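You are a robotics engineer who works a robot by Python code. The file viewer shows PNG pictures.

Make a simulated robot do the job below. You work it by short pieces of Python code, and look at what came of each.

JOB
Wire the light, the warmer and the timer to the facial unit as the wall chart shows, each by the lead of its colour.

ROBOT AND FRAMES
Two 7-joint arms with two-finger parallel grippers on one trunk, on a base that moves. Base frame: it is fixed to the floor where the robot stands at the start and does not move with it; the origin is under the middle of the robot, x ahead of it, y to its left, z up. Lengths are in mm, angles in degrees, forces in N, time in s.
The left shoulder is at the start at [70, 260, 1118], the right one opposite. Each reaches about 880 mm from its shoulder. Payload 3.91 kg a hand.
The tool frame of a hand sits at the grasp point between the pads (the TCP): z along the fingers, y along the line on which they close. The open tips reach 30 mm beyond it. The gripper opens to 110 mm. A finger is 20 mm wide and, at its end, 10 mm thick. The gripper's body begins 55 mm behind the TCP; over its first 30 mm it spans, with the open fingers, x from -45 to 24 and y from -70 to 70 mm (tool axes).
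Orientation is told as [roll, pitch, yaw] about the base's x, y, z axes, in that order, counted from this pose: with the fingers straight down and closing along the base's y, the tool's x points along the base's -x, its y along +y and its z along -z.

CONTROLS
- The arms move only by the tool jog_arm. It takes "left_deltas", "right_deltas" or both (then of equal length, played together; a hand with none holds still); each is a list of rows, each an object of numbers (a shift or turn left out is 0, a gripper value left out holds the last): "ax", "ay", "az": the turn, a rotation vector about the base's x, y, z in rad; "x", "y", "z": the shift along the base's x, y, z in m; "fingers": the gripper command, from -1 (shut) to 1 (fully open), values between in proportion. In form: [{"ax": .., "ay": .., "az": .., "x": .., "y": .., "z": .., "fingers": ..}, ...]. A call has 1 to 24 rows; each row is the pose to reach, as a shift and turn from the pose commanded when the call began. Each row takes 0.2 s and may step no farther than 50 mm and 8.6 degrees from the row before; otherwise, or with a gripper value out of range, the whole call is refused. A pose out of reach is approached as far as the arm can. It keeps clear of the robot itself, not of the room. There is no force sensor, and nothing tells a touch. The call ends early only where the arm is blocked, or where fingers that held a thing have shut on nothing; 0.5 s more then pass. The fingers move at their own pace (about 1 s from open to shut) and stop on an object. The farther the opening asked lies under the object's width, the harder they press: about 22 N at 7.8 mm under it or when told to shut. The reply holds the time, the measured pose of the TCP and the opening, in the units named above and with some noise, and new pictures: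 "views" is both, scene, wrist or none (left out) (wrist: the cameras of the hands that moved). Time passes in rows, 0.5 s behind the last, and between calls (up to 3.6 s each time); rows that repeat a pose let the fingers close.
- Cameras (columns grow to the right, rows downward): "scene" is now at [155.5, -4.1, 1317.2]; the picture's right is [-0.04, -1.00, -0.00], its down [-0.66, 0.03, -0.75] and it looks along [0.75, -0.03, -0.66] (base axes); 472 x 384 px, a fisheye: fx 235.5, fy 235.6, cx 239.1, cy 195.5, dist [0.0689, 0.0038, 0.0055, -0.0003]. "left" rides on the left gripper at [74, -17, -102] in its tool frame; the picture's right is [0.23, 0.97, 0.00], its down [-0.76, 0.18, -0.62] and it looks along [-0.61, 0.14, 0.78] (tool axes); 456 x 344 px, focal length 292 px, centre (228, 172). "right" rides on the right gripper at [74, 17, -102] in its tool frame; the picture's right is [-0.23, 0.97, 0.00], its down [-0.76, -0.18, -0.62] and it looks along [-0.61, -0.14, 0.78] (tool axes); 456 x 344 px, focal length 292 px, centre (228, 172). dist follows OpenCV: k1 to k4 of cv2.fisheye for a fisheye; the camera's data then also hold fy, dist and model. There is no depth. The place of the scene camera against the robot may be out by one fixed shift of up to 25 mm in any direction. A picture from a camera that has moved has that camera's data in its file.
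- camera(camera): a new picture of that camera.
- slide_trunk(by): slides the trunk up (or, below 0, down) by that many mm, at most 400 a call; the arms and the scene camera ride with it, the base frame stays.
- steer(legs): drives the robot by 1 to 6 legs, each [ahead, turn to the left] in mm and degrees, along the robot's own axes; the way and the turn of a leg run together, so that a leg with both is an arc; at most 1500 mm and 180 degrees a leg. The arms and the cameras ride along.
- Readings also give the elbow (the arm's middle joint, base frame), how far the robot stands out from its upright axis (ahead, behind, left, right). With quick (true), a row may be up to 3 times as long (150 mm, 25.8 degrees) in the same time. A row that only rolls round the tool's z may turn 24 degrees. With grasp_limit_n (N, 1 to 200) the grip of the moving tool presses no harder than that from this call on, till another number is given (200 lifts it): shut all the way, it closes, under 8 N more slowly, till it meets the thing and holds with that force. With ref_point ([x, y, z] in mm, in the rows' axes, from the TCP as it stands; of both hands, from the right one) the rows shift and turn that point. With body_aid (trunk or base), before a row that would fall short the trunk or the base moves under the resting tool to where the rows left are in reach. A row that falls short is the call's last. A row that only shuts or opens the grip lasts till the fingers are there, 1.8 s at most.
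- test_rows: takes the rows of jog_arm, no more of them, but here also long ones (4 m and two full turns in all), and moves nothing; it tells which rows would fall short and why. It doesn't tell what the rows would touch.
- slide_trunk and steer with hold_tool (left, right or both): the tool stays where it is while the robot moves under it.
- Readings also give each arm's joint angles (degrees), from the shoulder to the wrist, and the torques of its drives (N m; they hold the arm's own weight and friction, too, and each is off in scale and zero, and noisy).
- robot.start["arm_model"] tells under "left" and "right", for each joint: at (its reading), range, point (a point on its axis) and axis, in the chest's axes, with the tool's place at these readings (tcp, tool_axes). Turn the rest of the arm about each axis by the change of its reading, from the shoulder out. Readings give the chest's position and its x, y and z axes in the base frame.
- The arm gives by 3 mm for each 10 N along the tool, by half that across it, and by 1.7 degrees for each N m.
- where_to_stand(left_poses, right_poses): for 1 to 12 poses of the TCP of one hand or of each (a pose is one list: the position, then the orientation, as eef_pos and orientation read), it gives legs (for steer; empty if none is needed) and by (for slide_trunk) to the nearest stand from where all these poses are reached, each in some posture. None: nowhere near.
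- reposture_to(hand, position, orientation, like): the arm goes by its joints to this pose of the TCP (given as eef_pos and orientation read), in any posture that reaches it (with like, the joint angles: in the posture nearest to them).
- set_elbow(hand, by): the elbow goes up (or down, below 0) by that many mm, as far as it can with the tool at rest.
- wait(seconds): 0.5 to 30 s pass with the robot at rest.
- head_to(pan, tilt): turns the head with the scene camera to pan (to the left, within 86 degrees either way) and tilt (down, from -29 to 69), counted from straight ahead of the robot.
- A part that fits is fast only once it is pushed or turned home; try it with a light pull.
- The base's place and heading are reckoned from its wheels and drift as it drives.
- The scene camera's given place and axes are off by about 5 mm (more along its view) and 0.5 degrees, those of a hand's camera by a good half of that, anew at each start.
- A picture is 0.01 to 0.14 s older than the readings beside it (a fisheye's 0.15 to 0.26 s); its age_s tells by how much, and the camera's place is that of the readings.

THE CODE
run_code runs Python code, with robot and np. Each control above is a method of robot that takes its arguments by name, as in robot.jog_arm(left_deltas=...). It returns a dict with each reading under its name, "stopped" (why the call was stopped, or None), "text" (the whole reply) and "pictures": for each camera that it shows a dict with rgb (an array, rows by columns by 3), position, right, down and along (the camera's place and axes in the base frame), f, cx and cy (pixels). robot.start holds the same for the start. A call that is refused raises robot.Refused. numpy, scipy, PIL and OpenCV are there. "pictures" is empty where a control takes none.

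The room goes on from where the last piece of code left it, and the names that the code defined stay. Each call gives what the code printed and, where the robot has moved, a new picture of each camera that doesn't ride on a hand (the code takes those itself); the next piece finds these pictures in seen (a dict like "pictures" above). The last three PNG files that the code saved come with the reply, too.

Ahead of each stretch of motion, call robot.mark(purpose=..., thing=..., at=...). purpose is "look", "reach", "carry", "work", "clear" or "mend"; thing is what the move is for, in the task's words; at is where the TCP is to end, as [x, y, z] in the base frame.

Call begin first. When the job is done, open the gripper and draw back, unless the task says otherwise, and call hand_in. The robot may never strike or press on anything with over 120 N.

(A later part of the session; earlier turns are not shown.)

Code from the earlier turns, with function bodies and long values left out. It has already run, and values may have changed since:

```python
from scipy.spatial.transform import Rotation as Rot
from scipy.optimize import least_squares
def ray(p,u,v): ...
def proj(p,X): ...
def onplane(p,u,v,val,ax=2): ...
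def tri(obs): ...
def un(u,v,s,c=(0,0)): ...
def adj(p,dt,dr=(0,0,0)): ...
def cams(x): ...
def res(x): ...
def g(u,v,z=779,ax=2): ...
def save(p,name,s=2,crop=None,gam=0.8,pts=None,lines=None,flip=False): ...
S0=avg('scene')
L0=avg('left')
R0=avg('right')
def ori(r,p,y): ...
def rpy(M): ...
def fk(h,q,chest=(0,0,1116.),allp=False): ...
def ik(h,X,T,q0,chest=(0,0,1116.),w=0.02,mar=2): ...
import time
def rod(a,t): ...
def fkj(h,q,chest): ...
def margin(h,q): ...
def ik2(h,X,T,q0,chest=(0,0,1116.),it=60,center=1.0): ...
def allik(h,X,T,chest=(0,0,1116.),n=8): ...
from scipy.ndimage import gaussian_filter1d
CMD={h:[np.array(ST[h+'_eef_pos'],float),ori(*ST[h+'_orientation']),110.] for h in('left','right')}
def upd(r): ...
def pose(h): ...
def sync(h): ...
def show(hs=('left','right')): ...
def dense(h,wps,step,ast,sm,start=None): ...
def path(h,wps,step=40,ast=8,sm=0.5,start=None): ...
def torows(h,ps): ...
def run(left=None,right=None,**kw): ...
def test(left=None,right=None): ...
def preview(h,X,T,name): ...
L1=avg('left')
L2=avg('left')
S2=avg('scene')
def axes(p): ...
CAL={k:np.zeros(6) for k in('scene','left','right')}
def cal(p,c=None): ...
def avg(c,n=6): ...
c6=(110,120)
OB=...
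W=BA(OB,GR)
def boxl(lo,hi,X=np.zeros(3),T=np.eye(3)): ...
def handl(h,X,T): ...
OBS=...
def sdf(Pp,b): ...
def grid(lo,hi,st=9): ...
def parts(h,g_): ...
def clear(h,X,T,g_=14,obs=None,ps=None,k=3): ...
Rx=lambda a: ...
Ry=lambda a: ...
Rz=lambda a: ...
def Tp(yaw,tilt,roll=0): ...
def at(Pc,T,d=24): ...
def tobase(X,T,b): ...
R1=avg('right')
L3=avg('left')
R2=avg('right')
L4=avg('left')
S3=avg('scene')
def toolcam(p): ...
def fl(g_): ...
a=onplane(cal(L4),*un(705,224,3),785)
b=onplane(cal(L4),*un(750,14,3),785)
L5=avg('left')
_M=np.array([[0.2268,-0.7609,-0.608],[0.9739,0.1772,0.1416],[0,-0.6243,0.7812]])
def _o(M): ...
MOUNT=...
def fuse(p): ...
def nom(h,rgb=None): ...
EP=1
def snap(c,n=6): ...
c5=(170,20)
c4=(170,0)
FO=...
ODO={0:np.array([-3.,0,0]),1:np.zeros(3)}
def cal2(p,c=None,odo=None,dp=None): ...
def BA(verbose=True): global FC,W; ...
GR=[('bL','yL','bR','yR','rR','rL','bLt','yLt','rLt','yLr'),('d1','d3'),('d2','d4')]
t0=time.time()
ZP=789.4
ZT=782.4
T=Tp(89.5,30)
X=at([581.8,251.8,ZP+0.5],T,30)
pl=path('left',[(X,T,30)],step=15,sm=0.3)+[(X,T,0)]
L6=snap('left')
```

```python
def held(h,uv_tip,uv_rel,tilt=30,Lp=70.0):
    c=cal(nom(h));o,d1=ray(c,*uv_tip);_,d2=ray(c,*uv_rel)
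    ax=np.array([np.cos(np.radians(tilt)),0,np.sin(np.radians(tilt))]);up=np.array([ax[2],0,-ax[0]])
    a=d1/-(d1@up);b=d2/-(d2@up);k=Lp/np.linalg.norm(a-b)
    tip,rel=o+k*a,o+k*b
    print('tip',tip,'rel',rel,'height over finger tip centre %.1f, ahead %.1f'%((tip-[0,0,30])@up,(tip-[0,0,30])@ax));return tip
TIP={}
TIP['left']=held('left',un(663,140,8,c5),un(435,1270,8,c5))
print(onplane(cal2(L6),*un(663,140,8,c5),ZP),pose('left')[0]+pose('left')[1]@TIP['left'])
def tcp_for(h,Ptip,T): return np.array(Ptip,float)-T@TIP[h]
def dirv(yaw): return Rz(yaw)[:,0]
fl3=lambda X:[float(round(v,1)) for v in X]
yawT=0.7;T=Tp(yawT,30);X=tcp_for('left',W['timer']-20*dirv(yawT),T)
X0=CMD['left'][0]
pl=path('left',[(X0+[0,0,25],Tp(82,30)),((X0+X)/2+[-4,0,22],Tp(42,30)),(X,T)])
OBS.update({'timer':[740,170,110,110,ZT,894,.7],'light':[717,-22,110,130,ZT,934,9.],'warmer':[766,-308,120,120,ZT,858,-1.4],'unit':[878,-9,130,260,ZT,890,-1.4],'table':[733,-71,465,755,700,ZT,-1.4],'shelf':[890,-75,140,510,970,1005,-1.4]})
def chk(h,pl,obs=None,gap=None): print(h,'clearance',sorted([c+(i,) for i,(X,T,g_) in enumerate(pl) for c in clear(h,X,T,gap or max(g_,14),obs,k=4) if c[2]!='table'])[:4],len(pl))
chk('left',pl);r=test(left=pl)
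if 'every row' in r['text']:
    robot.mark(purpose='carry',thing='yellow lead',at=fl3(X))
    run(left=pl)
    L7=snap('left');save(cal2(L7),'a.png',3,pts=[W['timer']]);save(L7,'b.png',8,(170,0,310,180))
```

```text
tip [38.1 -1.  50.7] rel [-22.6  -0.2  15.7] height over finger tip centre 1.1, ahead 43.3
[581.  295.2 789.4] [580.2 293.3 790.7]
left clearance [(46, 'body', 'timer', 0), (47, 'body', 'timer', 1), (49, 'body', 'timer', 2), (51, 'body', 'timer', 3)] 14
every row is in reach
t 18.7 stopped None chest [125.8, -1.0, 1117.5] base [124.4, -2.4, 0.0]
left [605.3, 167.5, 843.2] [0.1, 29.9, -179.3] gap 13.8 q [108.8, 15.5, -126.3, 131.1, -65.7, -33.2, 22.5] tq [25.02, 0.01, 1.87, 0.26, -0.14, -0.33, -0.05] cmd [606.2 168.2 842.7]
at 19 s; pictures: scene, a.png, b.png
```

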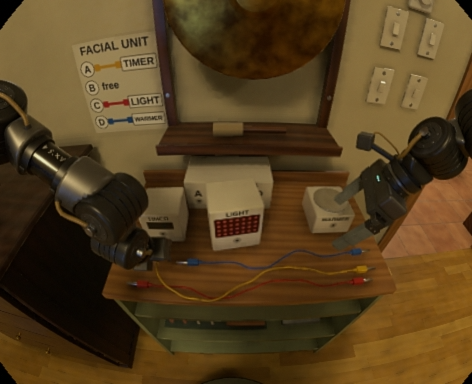

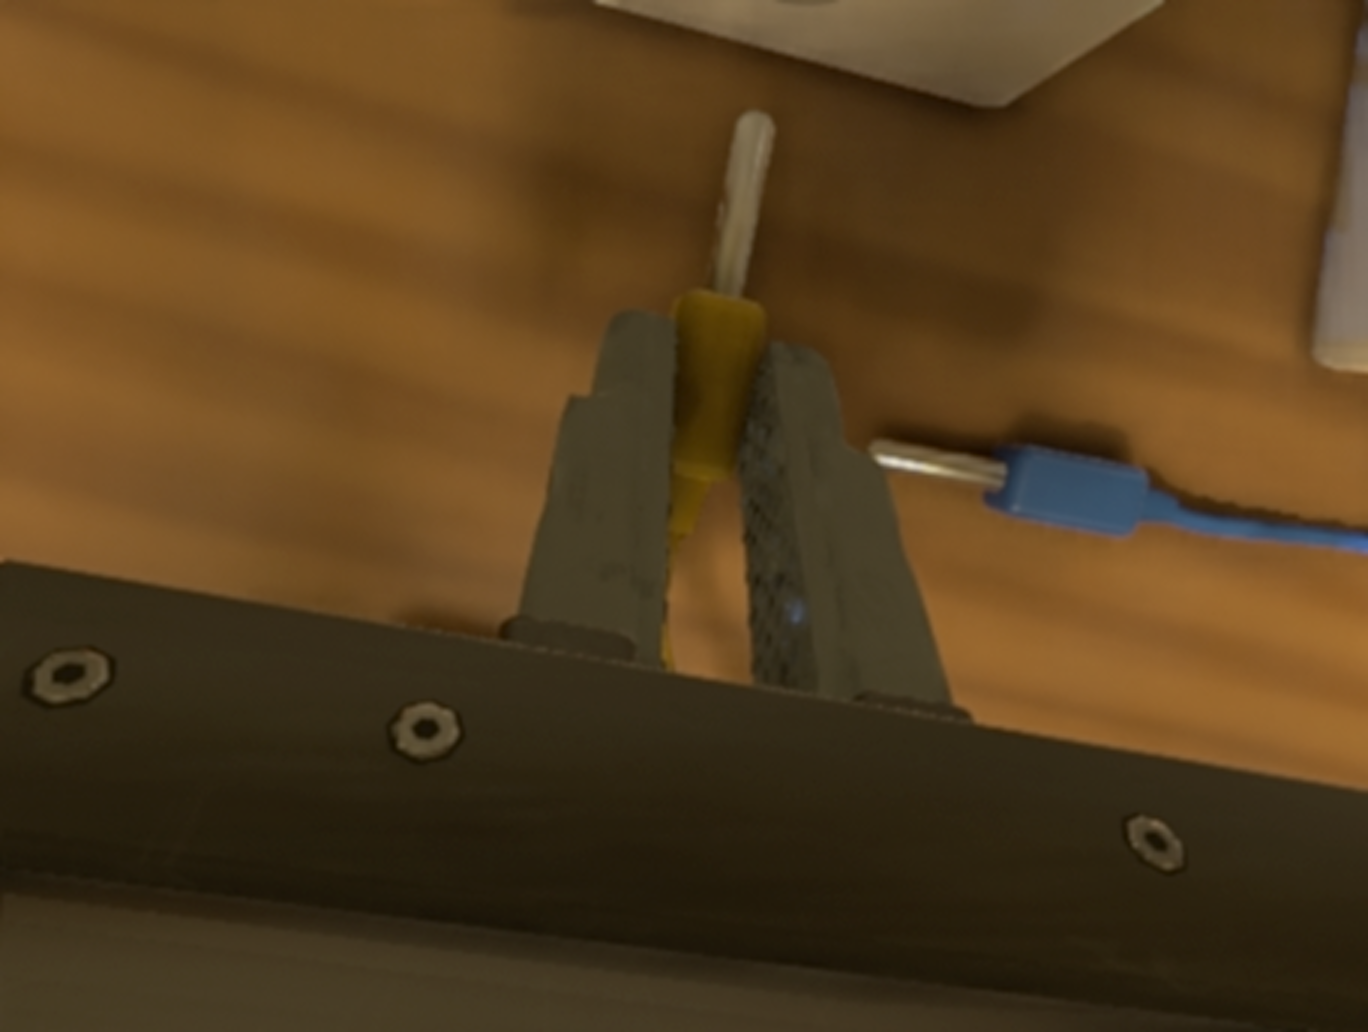

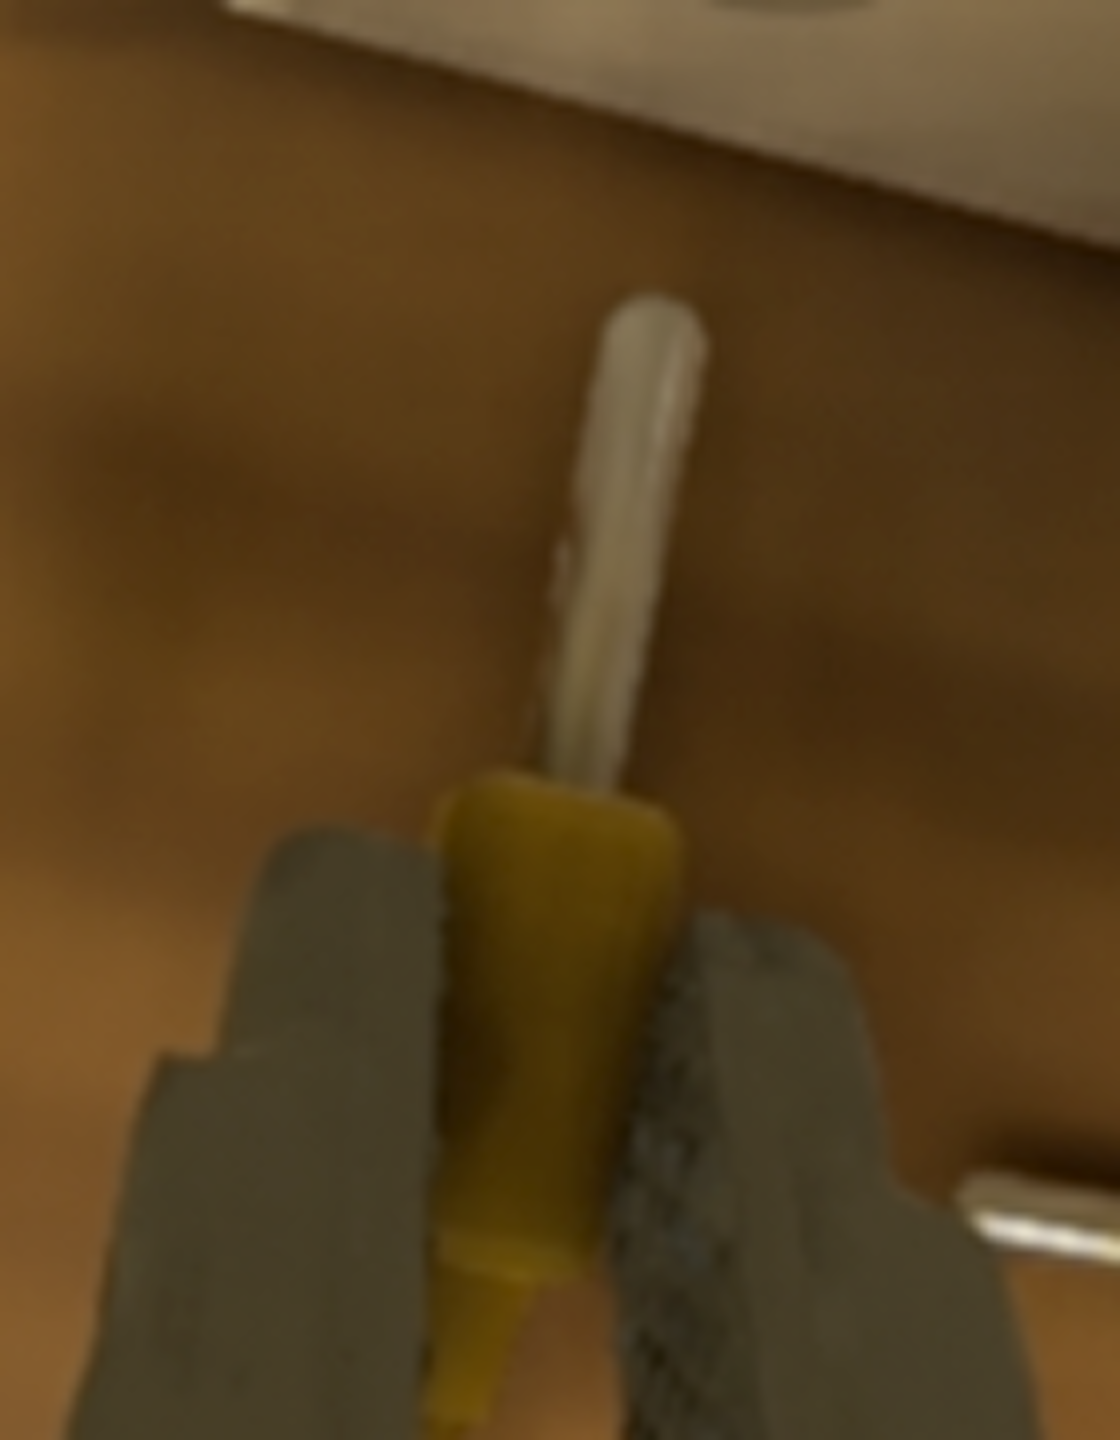

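```python
c=cal2(L7)
a=onplane(c,*un(240,10,8,c4),ZT+1);b=onplane(c,*un(1120,250,8,c4),ZT+1);print(a,b,'face yaw',np.degrees(np.arctan2(-(a-b)[0],(a-b)[1])))
OB['bLt']+=[(L7,un(868,449,3))];OB['bL']+=[(L7,un(1068,491,3))]
BA(('timer','bL','yL','yLt','yLr'))
X=tcp_for('left',W['timer']-9*dirv(yawT),T)
robot.mark(purpose='carry',thing='yellow lead',at=fl3(X))
run(left=path('left',[(X,T)],step=15,sm=0))
L8=snap('left');save(cal2(L8),'a.png',10,(200,0,320,110),pts=[W['timer']])
```

```text
[686.7 199.6 783.4] [687.8 132.2 783.4] face yaw 0.9113619591580794
scene [15.7  0.8 12.8] [-0.41, 0.06, -0.55]
left [-3.5 -0.6  3.6] [0.17, -0.04, -0.74]
right [0.7 1.1 1.1] [-0.09, 0.17, 0.04]
2cost 109.06058085706312 107 fc [ 9.8  1.  28.5] {0: array([-2.3, -1.4,  0. ]), 1: array([0., 0., 0.])}
timer [685.  169.7 817.9] [0.8 0.5 1.5] [0.4 0.3 0.2 0.2 0.2]
bL [615.7  83.4 790. ] [0.5 0.7 1.4] [0.3 0.6 0.  0.1 0.4]
yL [582.1 249.8 789.9] [0.4 0.4 1.5] [0.6 0.4 0.1 0.1 0.4]
yLt [582.3 294.  789.2] [0.4 0.6 1.6] [0.3 0.2 0.1 0.2]
yLr [581.7 223.9 789.2] [0.4 0.4 1.5] [0.1 0.3 0.1 0.1 0.6]
t 19.4 stopped None chest [126.1, -0.9, 1117.5] base [124.4, -2.4, 0.0]
left [617.9, 168.6, 841.9] [0.1, 30.0, -179.1] gap 13.8 q [108.3, 16.6, -125.7, 128.3, -64.7, -32.3, 18.7] tq [27.28, -0.38, 2.76, -0.17, -0.02, -0.18, -0.16] cmd [617.7 167.8 842.8]
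at 19 s; pictures: scene, a.png
```

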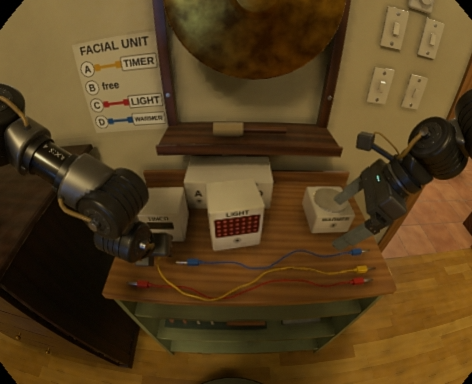

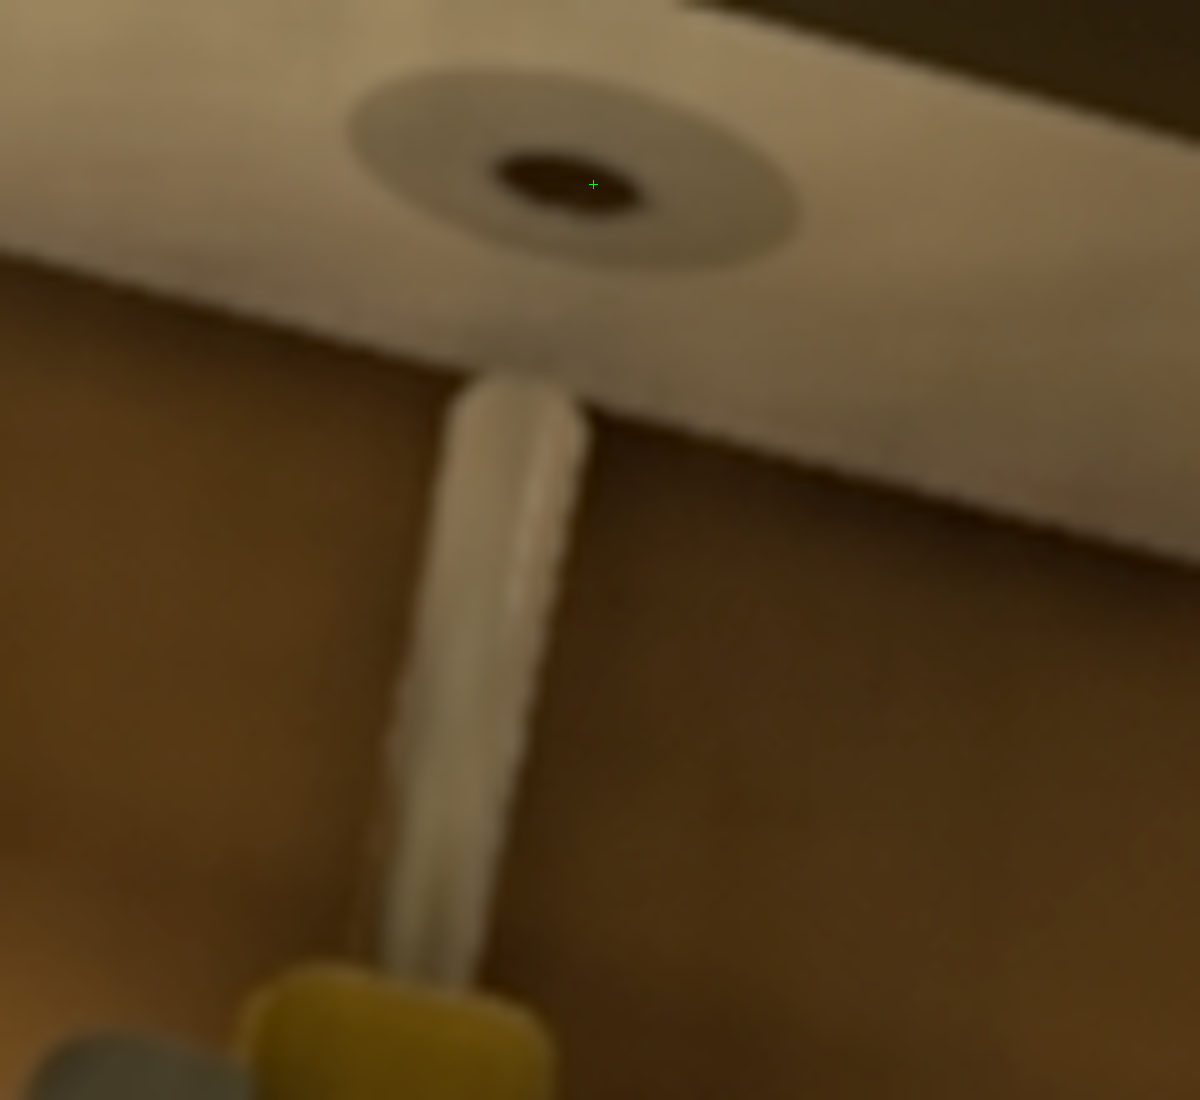

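```python
from scipy.ndimage import map_coordinates
RING=10.5
def ringfit(p,uv,yaw,z=None,Rr=None,name=None):
    c=cal2(p);G=p['rgb'].astype(float).mean(2);e1=Rz(yaw)[:,1];e2=np.array([0,0,1.]);n=dirv(yaw)
    C=onplane(c,*uv,z or ZS);R=Rr or RING
    th=np.linspace(0,2*np.pi,90,endpoint=False)
    for it,wd in enumerate((3,1.6,1.2)):
        circ=lambda t:C+R*(np.outer(np.cos(t),e1)+np.outer(np.sin(t),e2))
        U=proj(c,circ(th));Tn=proj(c,circ(th+.01))-U;Tn/=np.linalg.norm(Tn,axis=1)[:,None];N=np.c_[Tn[:,1],-Tn[:,0]]
        N*=np.sign(((U-U.mean(0))*N).sum(1))[:,None]
        s_=np.arange(-wd,wd+.01,.05);E=[]
        for u,nn in zip(U,N):
            if u[1]<2:continue
            f=lambda d:map_coordinates(G,[u[1]+(s_+d)*nn[1],u[0]+(s_+d)*nn[0]],order=1,mode='nearest')
            gr=gaussian_filter1d(np.log(f(.8)/f(-.8)),6,mode='nearest');k=gr.argmax()
            if 0<k<len(s_)-1 and 0.04<gr[k]<0.35:E.append(np.r_[u+s_[k]*nn,nn])
        E=np.array(E)
        def res(x):
            Cc,Rc=(np.r_[x[:2],z],x[2]) if Rr is None else (x,Rr)
            o=c['position'];D=np.array([ray(c,*e[:2])[1] for e in E]);Q=o+D*(((Cc-o)@n)/(D@n))[:,None]-Cc
            Q=Cc+Q/np.linalg.norm(Q,axis=1)[:,None]*Rc
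            return ((proj(c,Q)-E[:,:2])*E[:,2:]).sum(1)
        s=least_squares(res,np.r_[C[:2],R] if Rr is None else C,loss='cauchy',f_scale=.2)
        C,R=(np.r_[s.x[:2],z],s.x[2]) if Rr is None else (s.x,Rr)
    print('ring',C,'R %.2f'%R,'n',len(E),'med res %.2f'%np.median(np.abs(s.fun)),'px',proj(c,C))
    return C
def tcpof(p):
    t,M=MOUNT[p['cam']];T=axes(p)@M.T;return p['position']-T@t,T
def tipof(p):
    X,T=tcpof(p);return X+T@TIP[p['cam']]
c8=(200,0)
OB['timer']+=[(L8,un(567,183,10,c8))]
BA(('timer','yL','yLt','yLr','A','light','warm'))
ZS=W['timer'][2]
Lp=np.linalg.norm(W['yLt']-W['yLr']);print(Lp)
TIP['left']=held('left',un(661,296,8,c4),un(445,1420,8,c4),Lp=Lp)
C=ringfit(L8,un(570,176,10,c8),0.9,z=ZS);print('tip',tipof(L8),'tip at grasp',tipof(L6))
ringfit(L1,un(821,405,3),0.9,z=ZS);ringfit(L4,un(1093,687,3),0.9,z=ZS);ringfit(L0,un(832,357,4),0.9,z=ZS)
```

```text
scene [15.   0.5 12.9] [-0.43, 0.08, -0.56]
left [-3.4 -0.9  3.6] [0.15, -0.04, -0.75]
right [0.6 0.8 1.2] [-0.1, 0.2, 0.05]
2cost 112.17499517424885 109 fc [10.   1.  28.7] {0: array([-2.1, -1.1,  0. ]), 1: array([0., 0., 0.])}
timer [684.9 170.3 818.1] [0.7 0.4 1.5] [0.4 0.4 0.1 0.2 0.1 0.1]
light [664.3 -29.9 816. ] [0.9 0.9 1.7] [0.3 0.  0.3 0.3]
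A [814.7  82.9 817.9] [2.3 0.8 2.8] [0.2 0.1 0.3]
warm [ 706.7 -307.   814.7] [2.2 1.4 2.5] [0.1 0.  0.1]
yL [582.2 250.2 790. ] [0.4 0.4 1.5] [0.7 0.3 0.1 0.1 0.4]
yLt [582.3 294.3 789.4] [0.4 0.6 1.5] [0.3 0.2 0.1 0.2]
yLr [581.7 224.3 789.4] [0.3 0.3 1.5] [0.1 0.3 0.1 0.1 0.7]
70.0277138996264
tip [37.7 -1.  51.9] rel [-22.9   0.5  16.9] height over finger tip centre -0.1, ahead 43.6
ring [685.1 170.8 818.1] R 10.78 n 90 med res 0.05 px [256.8  17.2]
tip [677.2 170.5 815.3] tip at grasp [580.8 295.1 789.5]
ring [685.5 170.2 818.1] R 10.63 n 80 med res 0.05 px [273.2 134.9]
ring [684.2 170.1 818.1] R 10.80 n 52 med res 0.05 px [364.  228.9]
ring [685.4 169.7 818.1] R 10.54 n 69 med res 0.04 px [207.8  89.3]
at 19 s; pictures: none, as the robot has not moved
```

```python
RING=10.72;yawT=0.9;d=dirv(yawT);T=Tp(1.3,30)
X0=CMD['left'][0]+CMD['left'][1]@TIP['left']-T@TIP['left']+[0,0.2,2.1]
XT=X0+7.9*d   # pin tip at the face
robot.mark(purpose='work',thing='yellow lead into the timer',at=fl3(XT+28*d))
run(left=[(XT-3*d,T,0),(XT+1*d,T,0),(XT+4*d,T,0),(XT+8*d,T,0)])
L9=snap('left');save(cal2(L9),'a.png',8,(170,0,320,150),pts=[C]);ringfit(L9,proj(cal2(L9),C),yawT,z=ZS);print(tipof(L9))
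```

```text
t 20.4 stopped None chest [125.8, -1.1, 1117.4] base [124.4, -2.4, 0.0]
left [632.6, 167.9, 844.6] [0.0, 29.8, -178.5] gap 13.8 q [108.2, 17.6, -125.0, 125.3, -63.8, -30.5, 15.3] tq [26.73, -0.04, 3.33, -0.74, 0.0, -0.67, -0.04] cmd [633.6 167.7 844.9]
ring [685.8 169.8 818.1] R 10.79 n 84 med res 0.06 px [249.6  50.4]
[692.1 170.2 818.5]
at 20 s; pictures: scene, a.png
```

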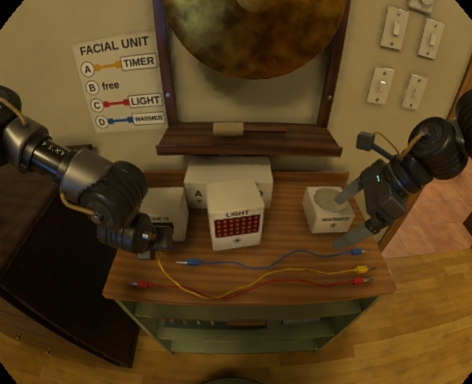

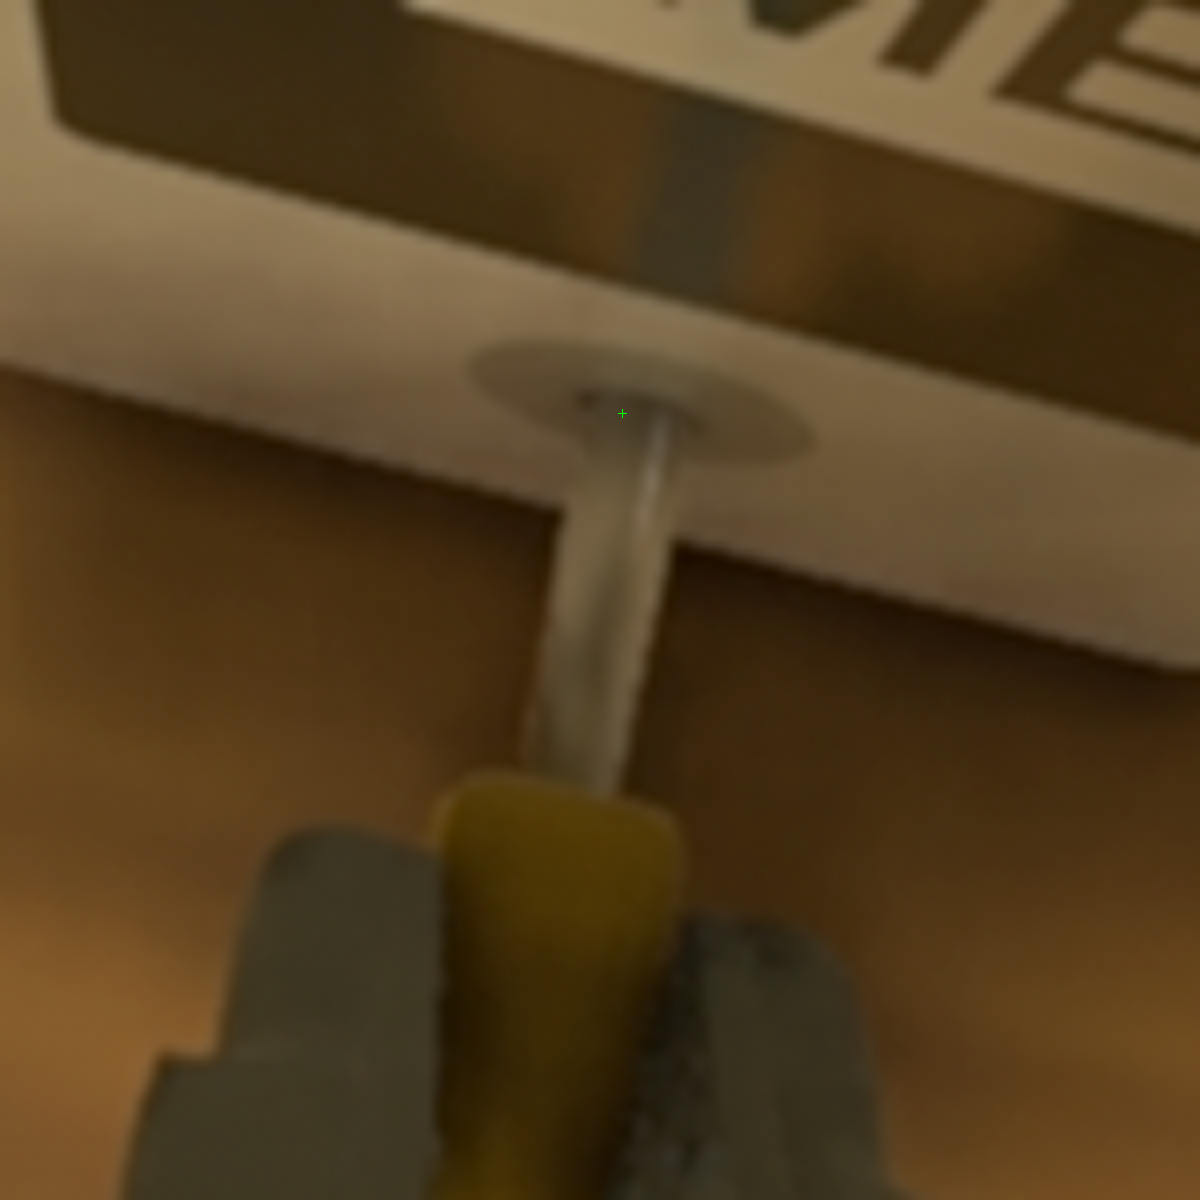

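```python
run(left=[(XT+s_*d,T,0) for s_ in(14,20,26,31)])
L10=snap('left');save(cal2(L10),'a.png',8,(170,0,320,150),pts=[C]);print(tipof(L10))
```

```text
t 21.6 stopped None chest [125.8, -1.0, 1117.5] base [124.4, -2.4, 0.0]
left [654.4, 167.4, 846.3] [0.1, 29.3, -178.7] gap 13.8 q [107.6, 19.0, -124.1, 120.6, -62.0, -28.1, 9.0] tq [30.24, -0.55, 3.85, -2.86, -0.07, -1.43, -0.21] cmd [656.6 168.  844.9]
[712.8 170.1 818.5]
at 22 s; pictures: scene, a.png
```

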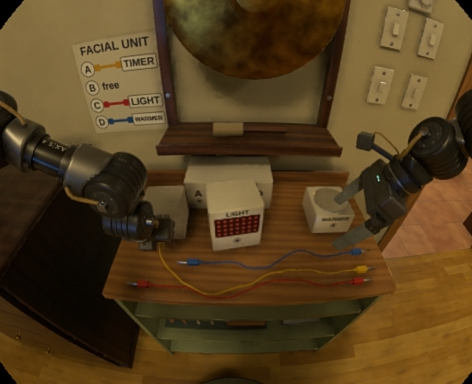

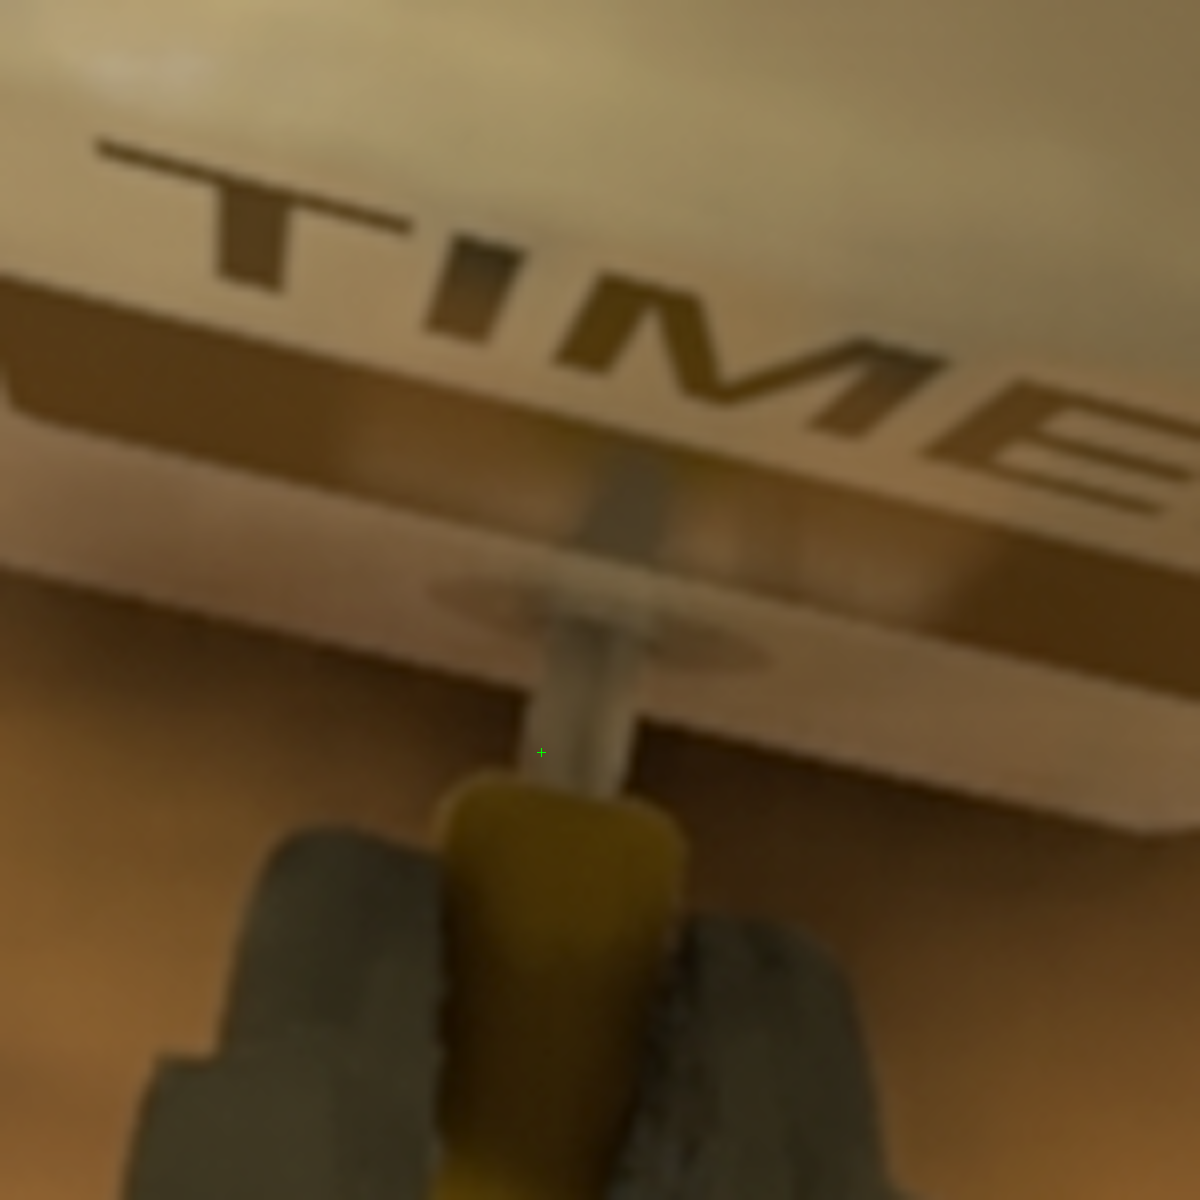

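```python
from scipy.spatial import cKDTree
def cloud(h,X,T,g_): return np.concatenate(list(parts(h,max(g_,14)).values()))@T.T+X
def hh(pa,pb):
    A=cloud('left',*pa);B=cloud('right',*pb);wa=pa[0]-190*pa[1][:,2];wb=pb[0]-190*pb[1][:,2]
    return round(min(cKDTree(A).query(B)[0].min(),np.linalg.norm(B-wa,axis=1).min()-62,np.linalg.norm(A-wb,axis=1).min()-62,np.linalg.norm(wa-wb)-124))
print(onplane(cal2(L10),*un(600,622,8,c4),ZS))
OBS['timer'][0]=748
Ts=Tp(70,30);Xs=at([742,166,893+5],Ts,30)
Xm=np.array([700,-50,1005.])
p1=path('right',[(Xm,Tp(75,30),50)])
p2=path('right',[(Xs+[-5,-50,55],Ts,30),(Xs+[0,0,14],Ts,24)],start=p1[-1])
chk('right',p1+p2);print([hh(CMD['left'],p) for p in p2],hh((CMD['left'][0]+[12,0,0],T,0),(Xs,Ts,24)));r=test(right=p1+p2)
if 'every row' in r['text']:
    robot.mark(purpose='reach',thing='timer',at=fl3(Xs))
    run(right=p1)
    R3=snap('right');save(cal2(R3),'a.png',3,pts=[W['A'],W['light'],W['bL']])
```

```text
[693.6 169.  818.1]
right clearance [(13, 'fing', 'timer', 15), (17, 'fing', 'timer', 14), (22, 'fing', 'light', 11), (28, 'fing', 'light', 10)] 16
[136, 114, 91, 77, 51, 29, 11, 7] 6
every row is in reach
t 23.6 stopped None chest [125.5, -1.0, 1117.7] base [124.4, -2.4, 0.0]
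right [695.4, -49.7, 1007.1] [0.2, 30.2, -105.2] gap 49.7 q [111.9, 23.3, -102.6, 96.9, -52.2, 17.7, -82.0] tq [16.48, 0.49, 7.75, -1.57, 0.87, -0.19, 0.07] cmd [ 700.  -50. 1005.]
at 24 s; pictures: scene, a.png
```

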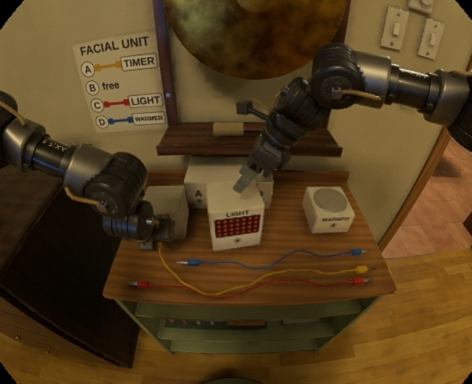

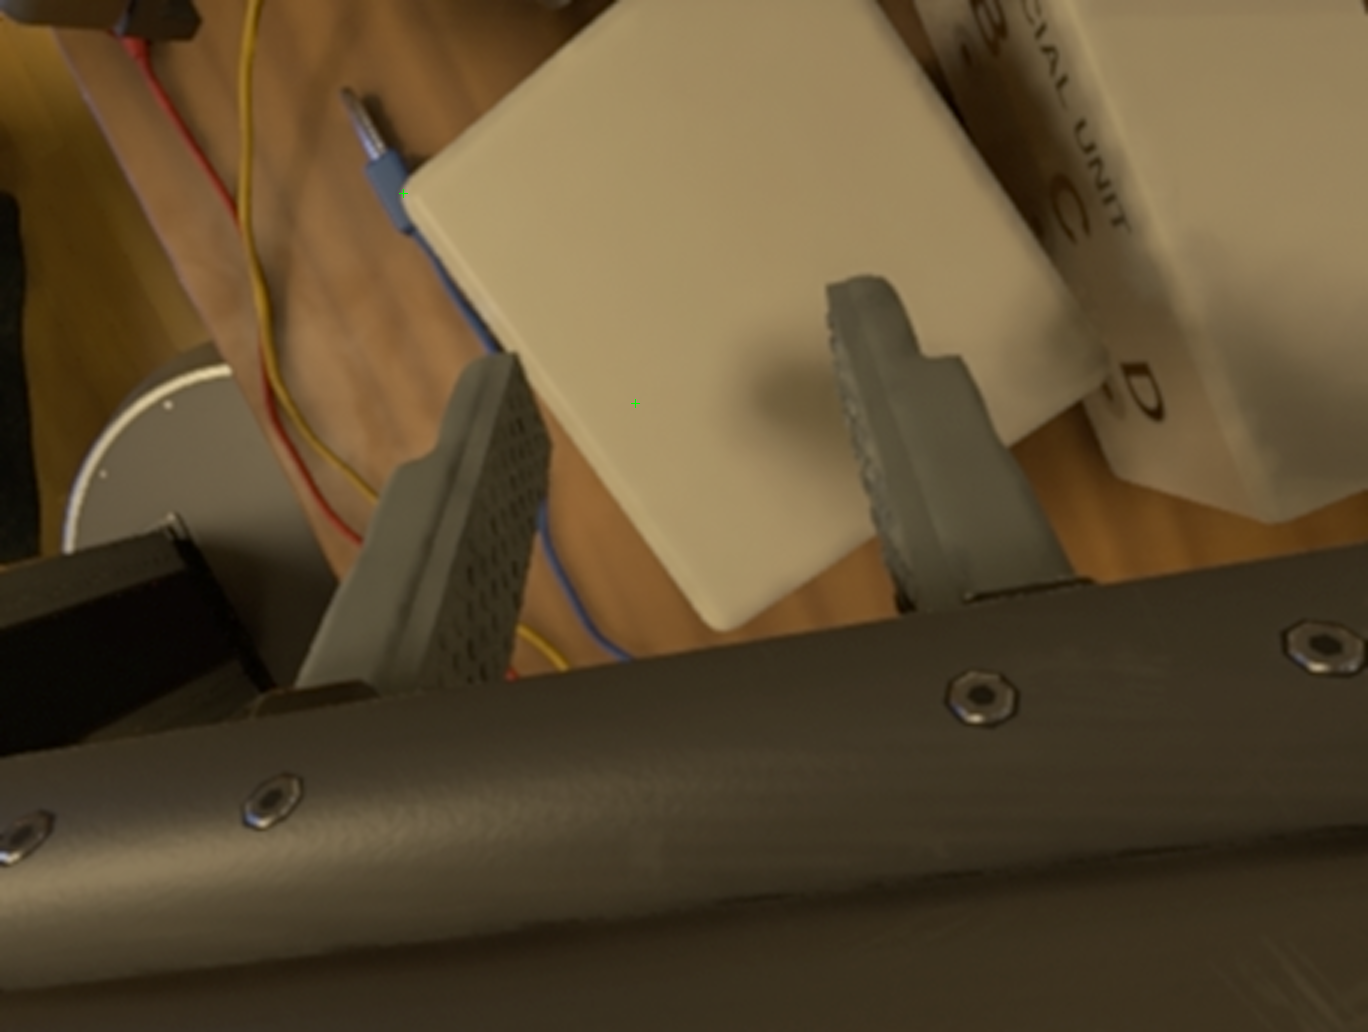

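```python
def nudge(p,a=0.7):
    h=p['cam'];X,T=tcpof(p);e=X-CMD[h][0];rv=Rot.from_matrix(T@CMD[h][1].T).as_rotvec();print('offset',e,np.degrees(rv))
    CMD[h][0]=CMD[h][0]+a*e;CMD[h][1]=Rot.from_rotvec(a*rv).as_matrix()@CMD[h][1]
nudge(R3,0.8)
FO+=[('right',-1,49.7,un(516,351,3)),('right',1,49.7,un(825,285,3))]
OB['bLt']+=[(R3,un(344,88,3))];OB['bL']+=[(R3,un(395,191,3))]
BA(('bL','timer','A'))
c=cal2(R3,dp=R3['dp'])
for z in(927,932):
    q=[onplane(c,*un(*uv,3),z) for uv in[(408,218),(700,617),(877,0),(1103,342),(420,168),(610,3),(740,622),(1090,394)]]
    e=(q[1]-q[0]);e/=np.linalg.norm(e);n=np.array([-e[1],e[0],0]);print(z,'yaw',np.degrees(np.arctan2(n[1],n[0])),np.array([a@n for a in q[:4]]),np.array([a@e for a in q[4:]]),'ctr',n*np.mean([a@n for a in q[:4]])+e*np.mean([a@e for a in q[4:]]))
for n,uv in[('B',(965,50)),('C',(1034,215)),('D',(1105,393))]:print(n,onplane(c,*un(*uv,3),ZS))
print('unit top corner',onplane(c,*un(1275,522,3),812,0),onplane(c,*un(1116,477,3),ZT))
print('timer top',onplane(cal2(L0),*un(600,722,4),795,0),onplane(cal2(L0),*un(920,779,4),794,0),onplane(cal2(L0),*un(1003,515,4),224,1),onplane(cal2(L0),*un(615,440,4),116,1))
for y_,t_,tip in[(70,30,(742,166)),(80,30,(745,155)),(80,35,(745,155)),(90,30,(742,155))]:
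    Ts=Tp(y_,t_);Xs=at([*tip,898],Ts,30);print(y_,t_,hh((CMD['left'][0]+[14,0,0],T,0),(Xs,Ts,24)),clear('right',Xs,Ts,24,k=4))
```

```text
offset [-3.4 -0.4  2. ] [ 0.1 -0.3 -0.3]
scene [13.1  0.1 13.4] [-0.45, 0.18, -0.56]
left [-3.4 -0.8  3.6] [0.15, -0.04, -0.73]
right [0.1 1.  1.1] [-0.07, 0.38, 0.07]
2cost 122.35651277047887 117 fc [ 9.9  1.  28.6] {0: array([-2.1, -1. ,  0. ]), 1: array([0., 0., 0.])}
timer [684.6 170.3 818.5] [0.7 0.4 1.4] [0.4 0.4 0.1 0.2 0.1 0.1]
A [813.7  83.2 818.9] [2.3 0.7 2.7] [0.2 0.1 0.3]
bL [615.3  84.5 791.5] [0.4 0.4 1.1] [0.3 0.6 0.1 0.1 0.2 0.6]
927 yaw 9.406801663386673 [649.9 649.9 760.8 760. ] [ 73.8  73.3 203.5 204.9] ctr [718.4 -21.8   0. ]
932 yaw 9.406801663386652 [651.1 651.1 759.2 758.5] [ 76.   75.4 202.5 203.8] ctr [718.3 -22.3   0. ]
B [815.   22.5 818.1]
C [813.9 -35.1 818.1]
D [811.6 -99.5 818.1]
unit top corner [ 812.  -134.6  896.8] [ 813.9 -137.1  782.4]
timer top [795.  118.8 888. ] [794.  225.8 888.1] [688.9 224.  889.2] [690.4 116.  892. ]
70 30 5 [(-1, 'fing', 'timer'), (30, 'body', 'light'), (37, 'body', 'shelf'), (58, 'fing', 'light')]
80 30 26 [(-1, 'fing', 'timer'), (26, 'body', 'light'), (27, 'body', 'shelf'), (49, 'fing', 'light')]
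80 35 34 [(-2, 'fing', 'timer'), (17, 'body', 'light'), (29, 'body', 'shelf'), (42, 'fing', 'light')]
90 30 35 [(-1, 'fing', 'timer'), (24, 'body', 'shelf'), (29, 'body', 'light'), (53, 'fing', 'light')]
at 24 s; pictures: none, as the robot has not moved
```

```python
OBS['timer'][5]=889;OBS['light']=[718.4,-22,110,130,ZT,928,9.4];OBS['unit'][5]=895
Ts=Tp(80,30);Xs=at([747,158,889+5-5],Ts,30)
p2=path('right',[(Xs+[-5,-40,55],Ts,30),(Xs+[0,0,12],Ts,24),(Xs,Ts,24,6)])
chk('right',p2);print([hh(CMD['left'],p) for p in p2])
robot.mark(purpose='reach',thing='timer',at=fl3(Xs))
run(right=p2);show(['left'])
R4=snap('right');save(R4,'a.png',2);print(tcpof(R4)[0])
```

```text
right clearance [(-5, 'fing', 'timer', 9), (-4, 'fing', 'timer', 8), (1, 'fing', 'timer', 7), (9, 'fing', 'timer', 6)] 10
[136, 114, 91, 77, 58, 40, 27, 24, 23, 23]
t 25.8 stopped None chest [124.6, 0.0, 1119.4] base [124.4, -2.4, 0.0]
right [745.4, 145.3, 920.3] [0.1, 30.3, -100.1] gap 23.1 q [100.9, -9.7, -109.0, 56.1, -46.1, 24.4, -91.1] tq [13.35, 1.13, 3.32, -0.42, -0.38, 0.23, 0.03] cmd [744.4 143.2 915. ]
t 25.8 stopped None chest [124.6, 0.0, 1119.4] base [124.4, -2.4, 0.0]
left [654.6, 167.4, 846.3] [0.1, 29.4, -178.7] gap 13.8 q [107.5, 19.0, -124.2, 120.4, -61.9, -28.2, 8.8] tq [31.0, -0.49, 4.18, -1.97, -0.11, -1.38, -0.14] cmd [656.6 168.  844.9]
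[746.2 145.3 921. ]
at 26 s; pictures: scene, a.png
```

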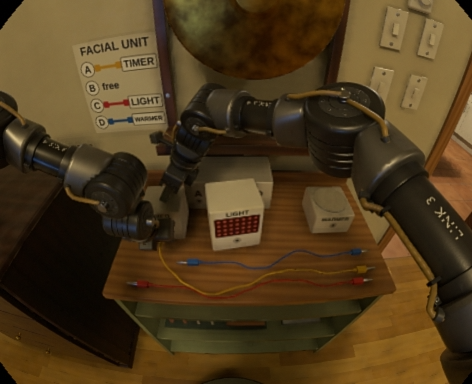

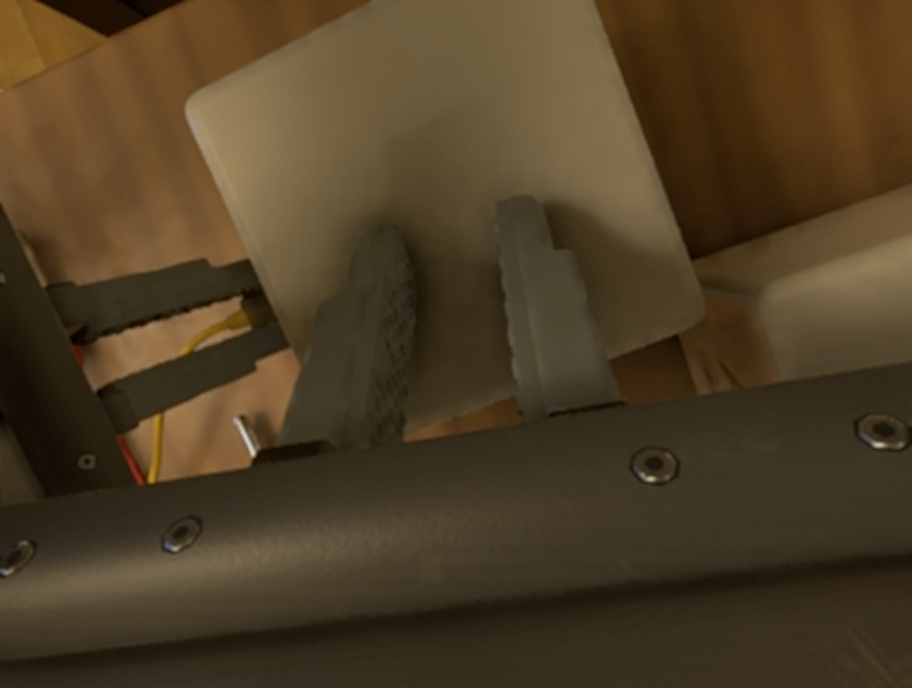

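```python
XT=XT+[0,-0.7,0]
robot.mark(purpose='work',thing='yellow lead into the timer',at=fl3(XT+38*d))
run(left=[(XT+s_*d,T,0) for s_ in(36,40,44)])
L11=snap('left');save(cal2(L11),'a.png',8,(170,20,320,170),pts=[(693.6,169,ZS)]);print(tipof(L11));show(['right'])
R5=snap('right');save(R5,'b.png',2)
```

```text
t 26.7 stopped None chest [123.6, -0.9, 1118.6] base [124.4, -2.4, 0.0]
left [665.0, 168.4, 845.1] [0.0, 29.3, -178.7] gap 13.8 q [107.1, 19.3, -123.8, 118.0, -61.3, -27.1, 6.4] tq [31.77, -0.25, 4.32, -4.58, 0.26, -2.34, -0.13] cmd [669.6 167.5 844.9]
[723.4 171.1 818. ]
t 26.7 stopped None chest [123.6, -0.9, 1118.6] base [124.4, -2.4, 0.0]
right [745.3, 145.2, 920.3] [0.3, 30.3, -100.0] gap 22.9 q [100.9, -9.6, -108.9, 56.2, -46.0, 24.2, -91.0] tq [13.95, 0.45, 3.64, -0.27, -0.32, 0.7, 0.01] cmd [744.4 143.2 915. ]
at 27 s; pictures: scene, a.png, b.png
```

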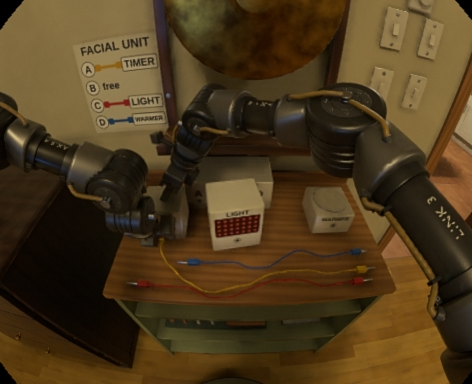

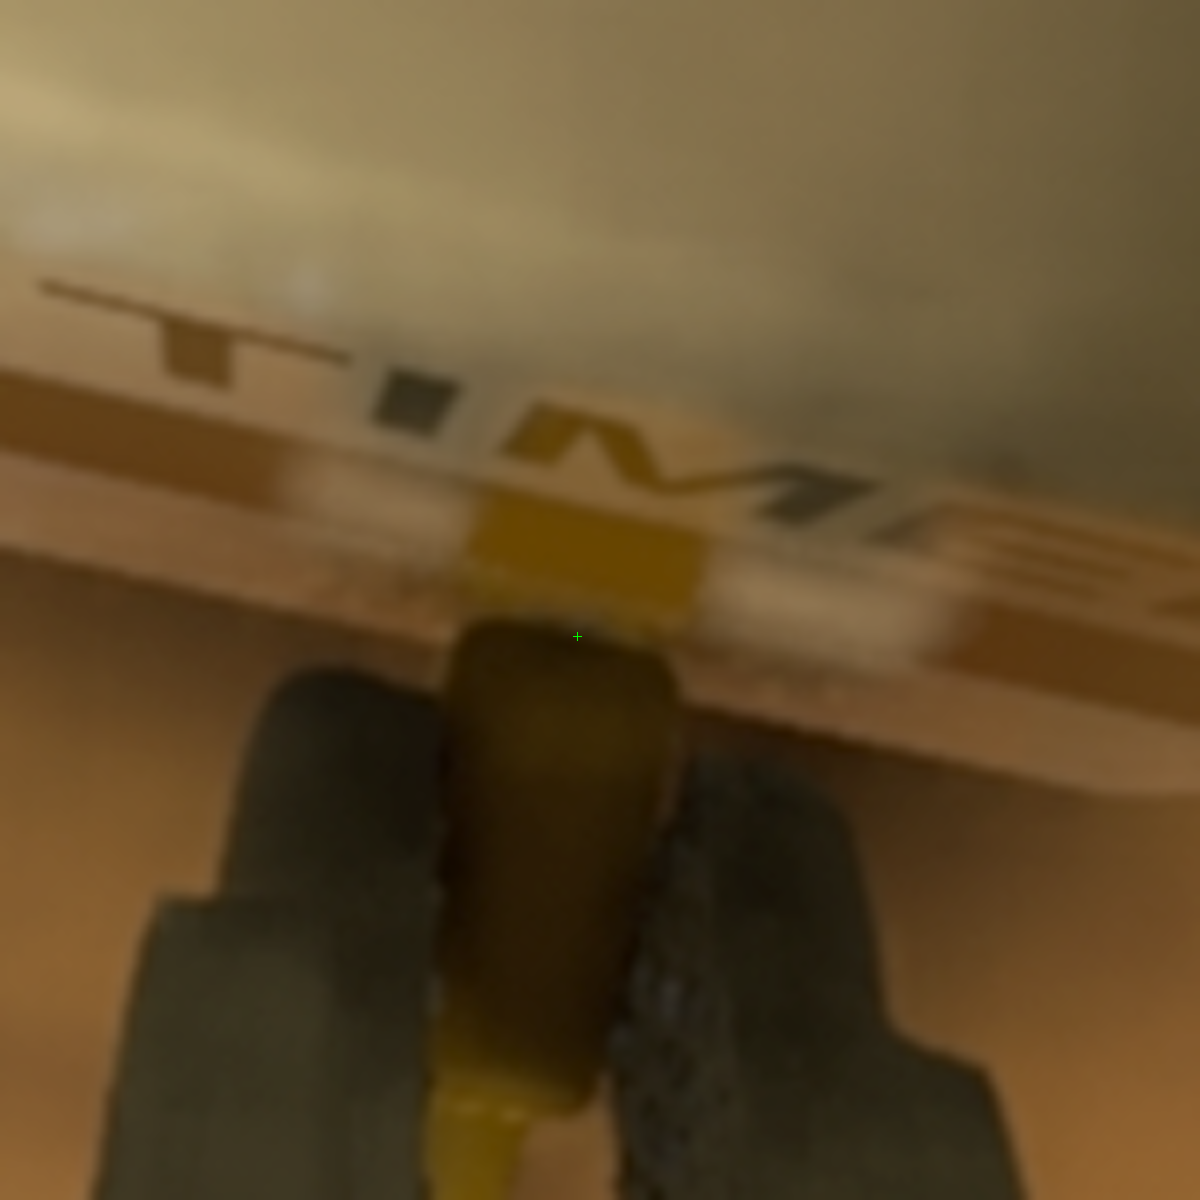

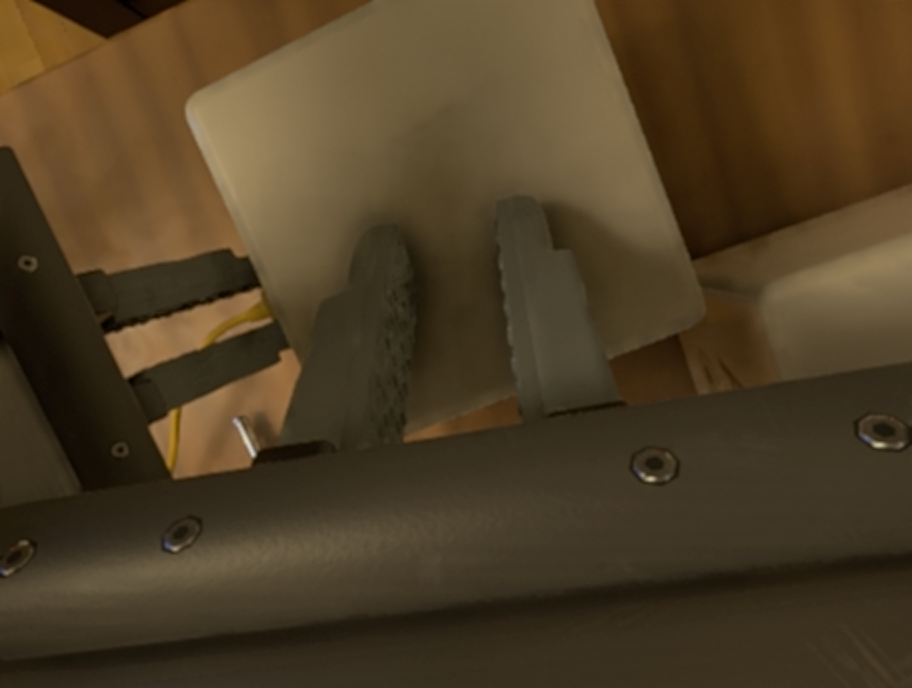

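```python
run(left=[(XT+s_*d,T,0) for s_ in(39,35.5)])
L12=snap('left');save(cal2(L12),'a.png',8,(170,20,320,170),pts=[(693.6,169,ZS)]);print(tipof(L12))
```

```text
t 27.4 stopped None chest [126.0, -1.9, 1117.6] base [124.6, -2.4, 0.0]
left [664.2, 168.1, 845.1] [0.1, 30.3, -178.5] gap 13.8 q [107.0, 19.0, -124.0, 119.0, -61.8, -28.9, 8.0] tq [25.27, -2.34, 3.79, 2.64, 0.52, 0.78, -0.22] cmd [661.1 167.4 844.9]
[723.5 171.5 818.5]
at 27 s; pictures: scene, a.png
```

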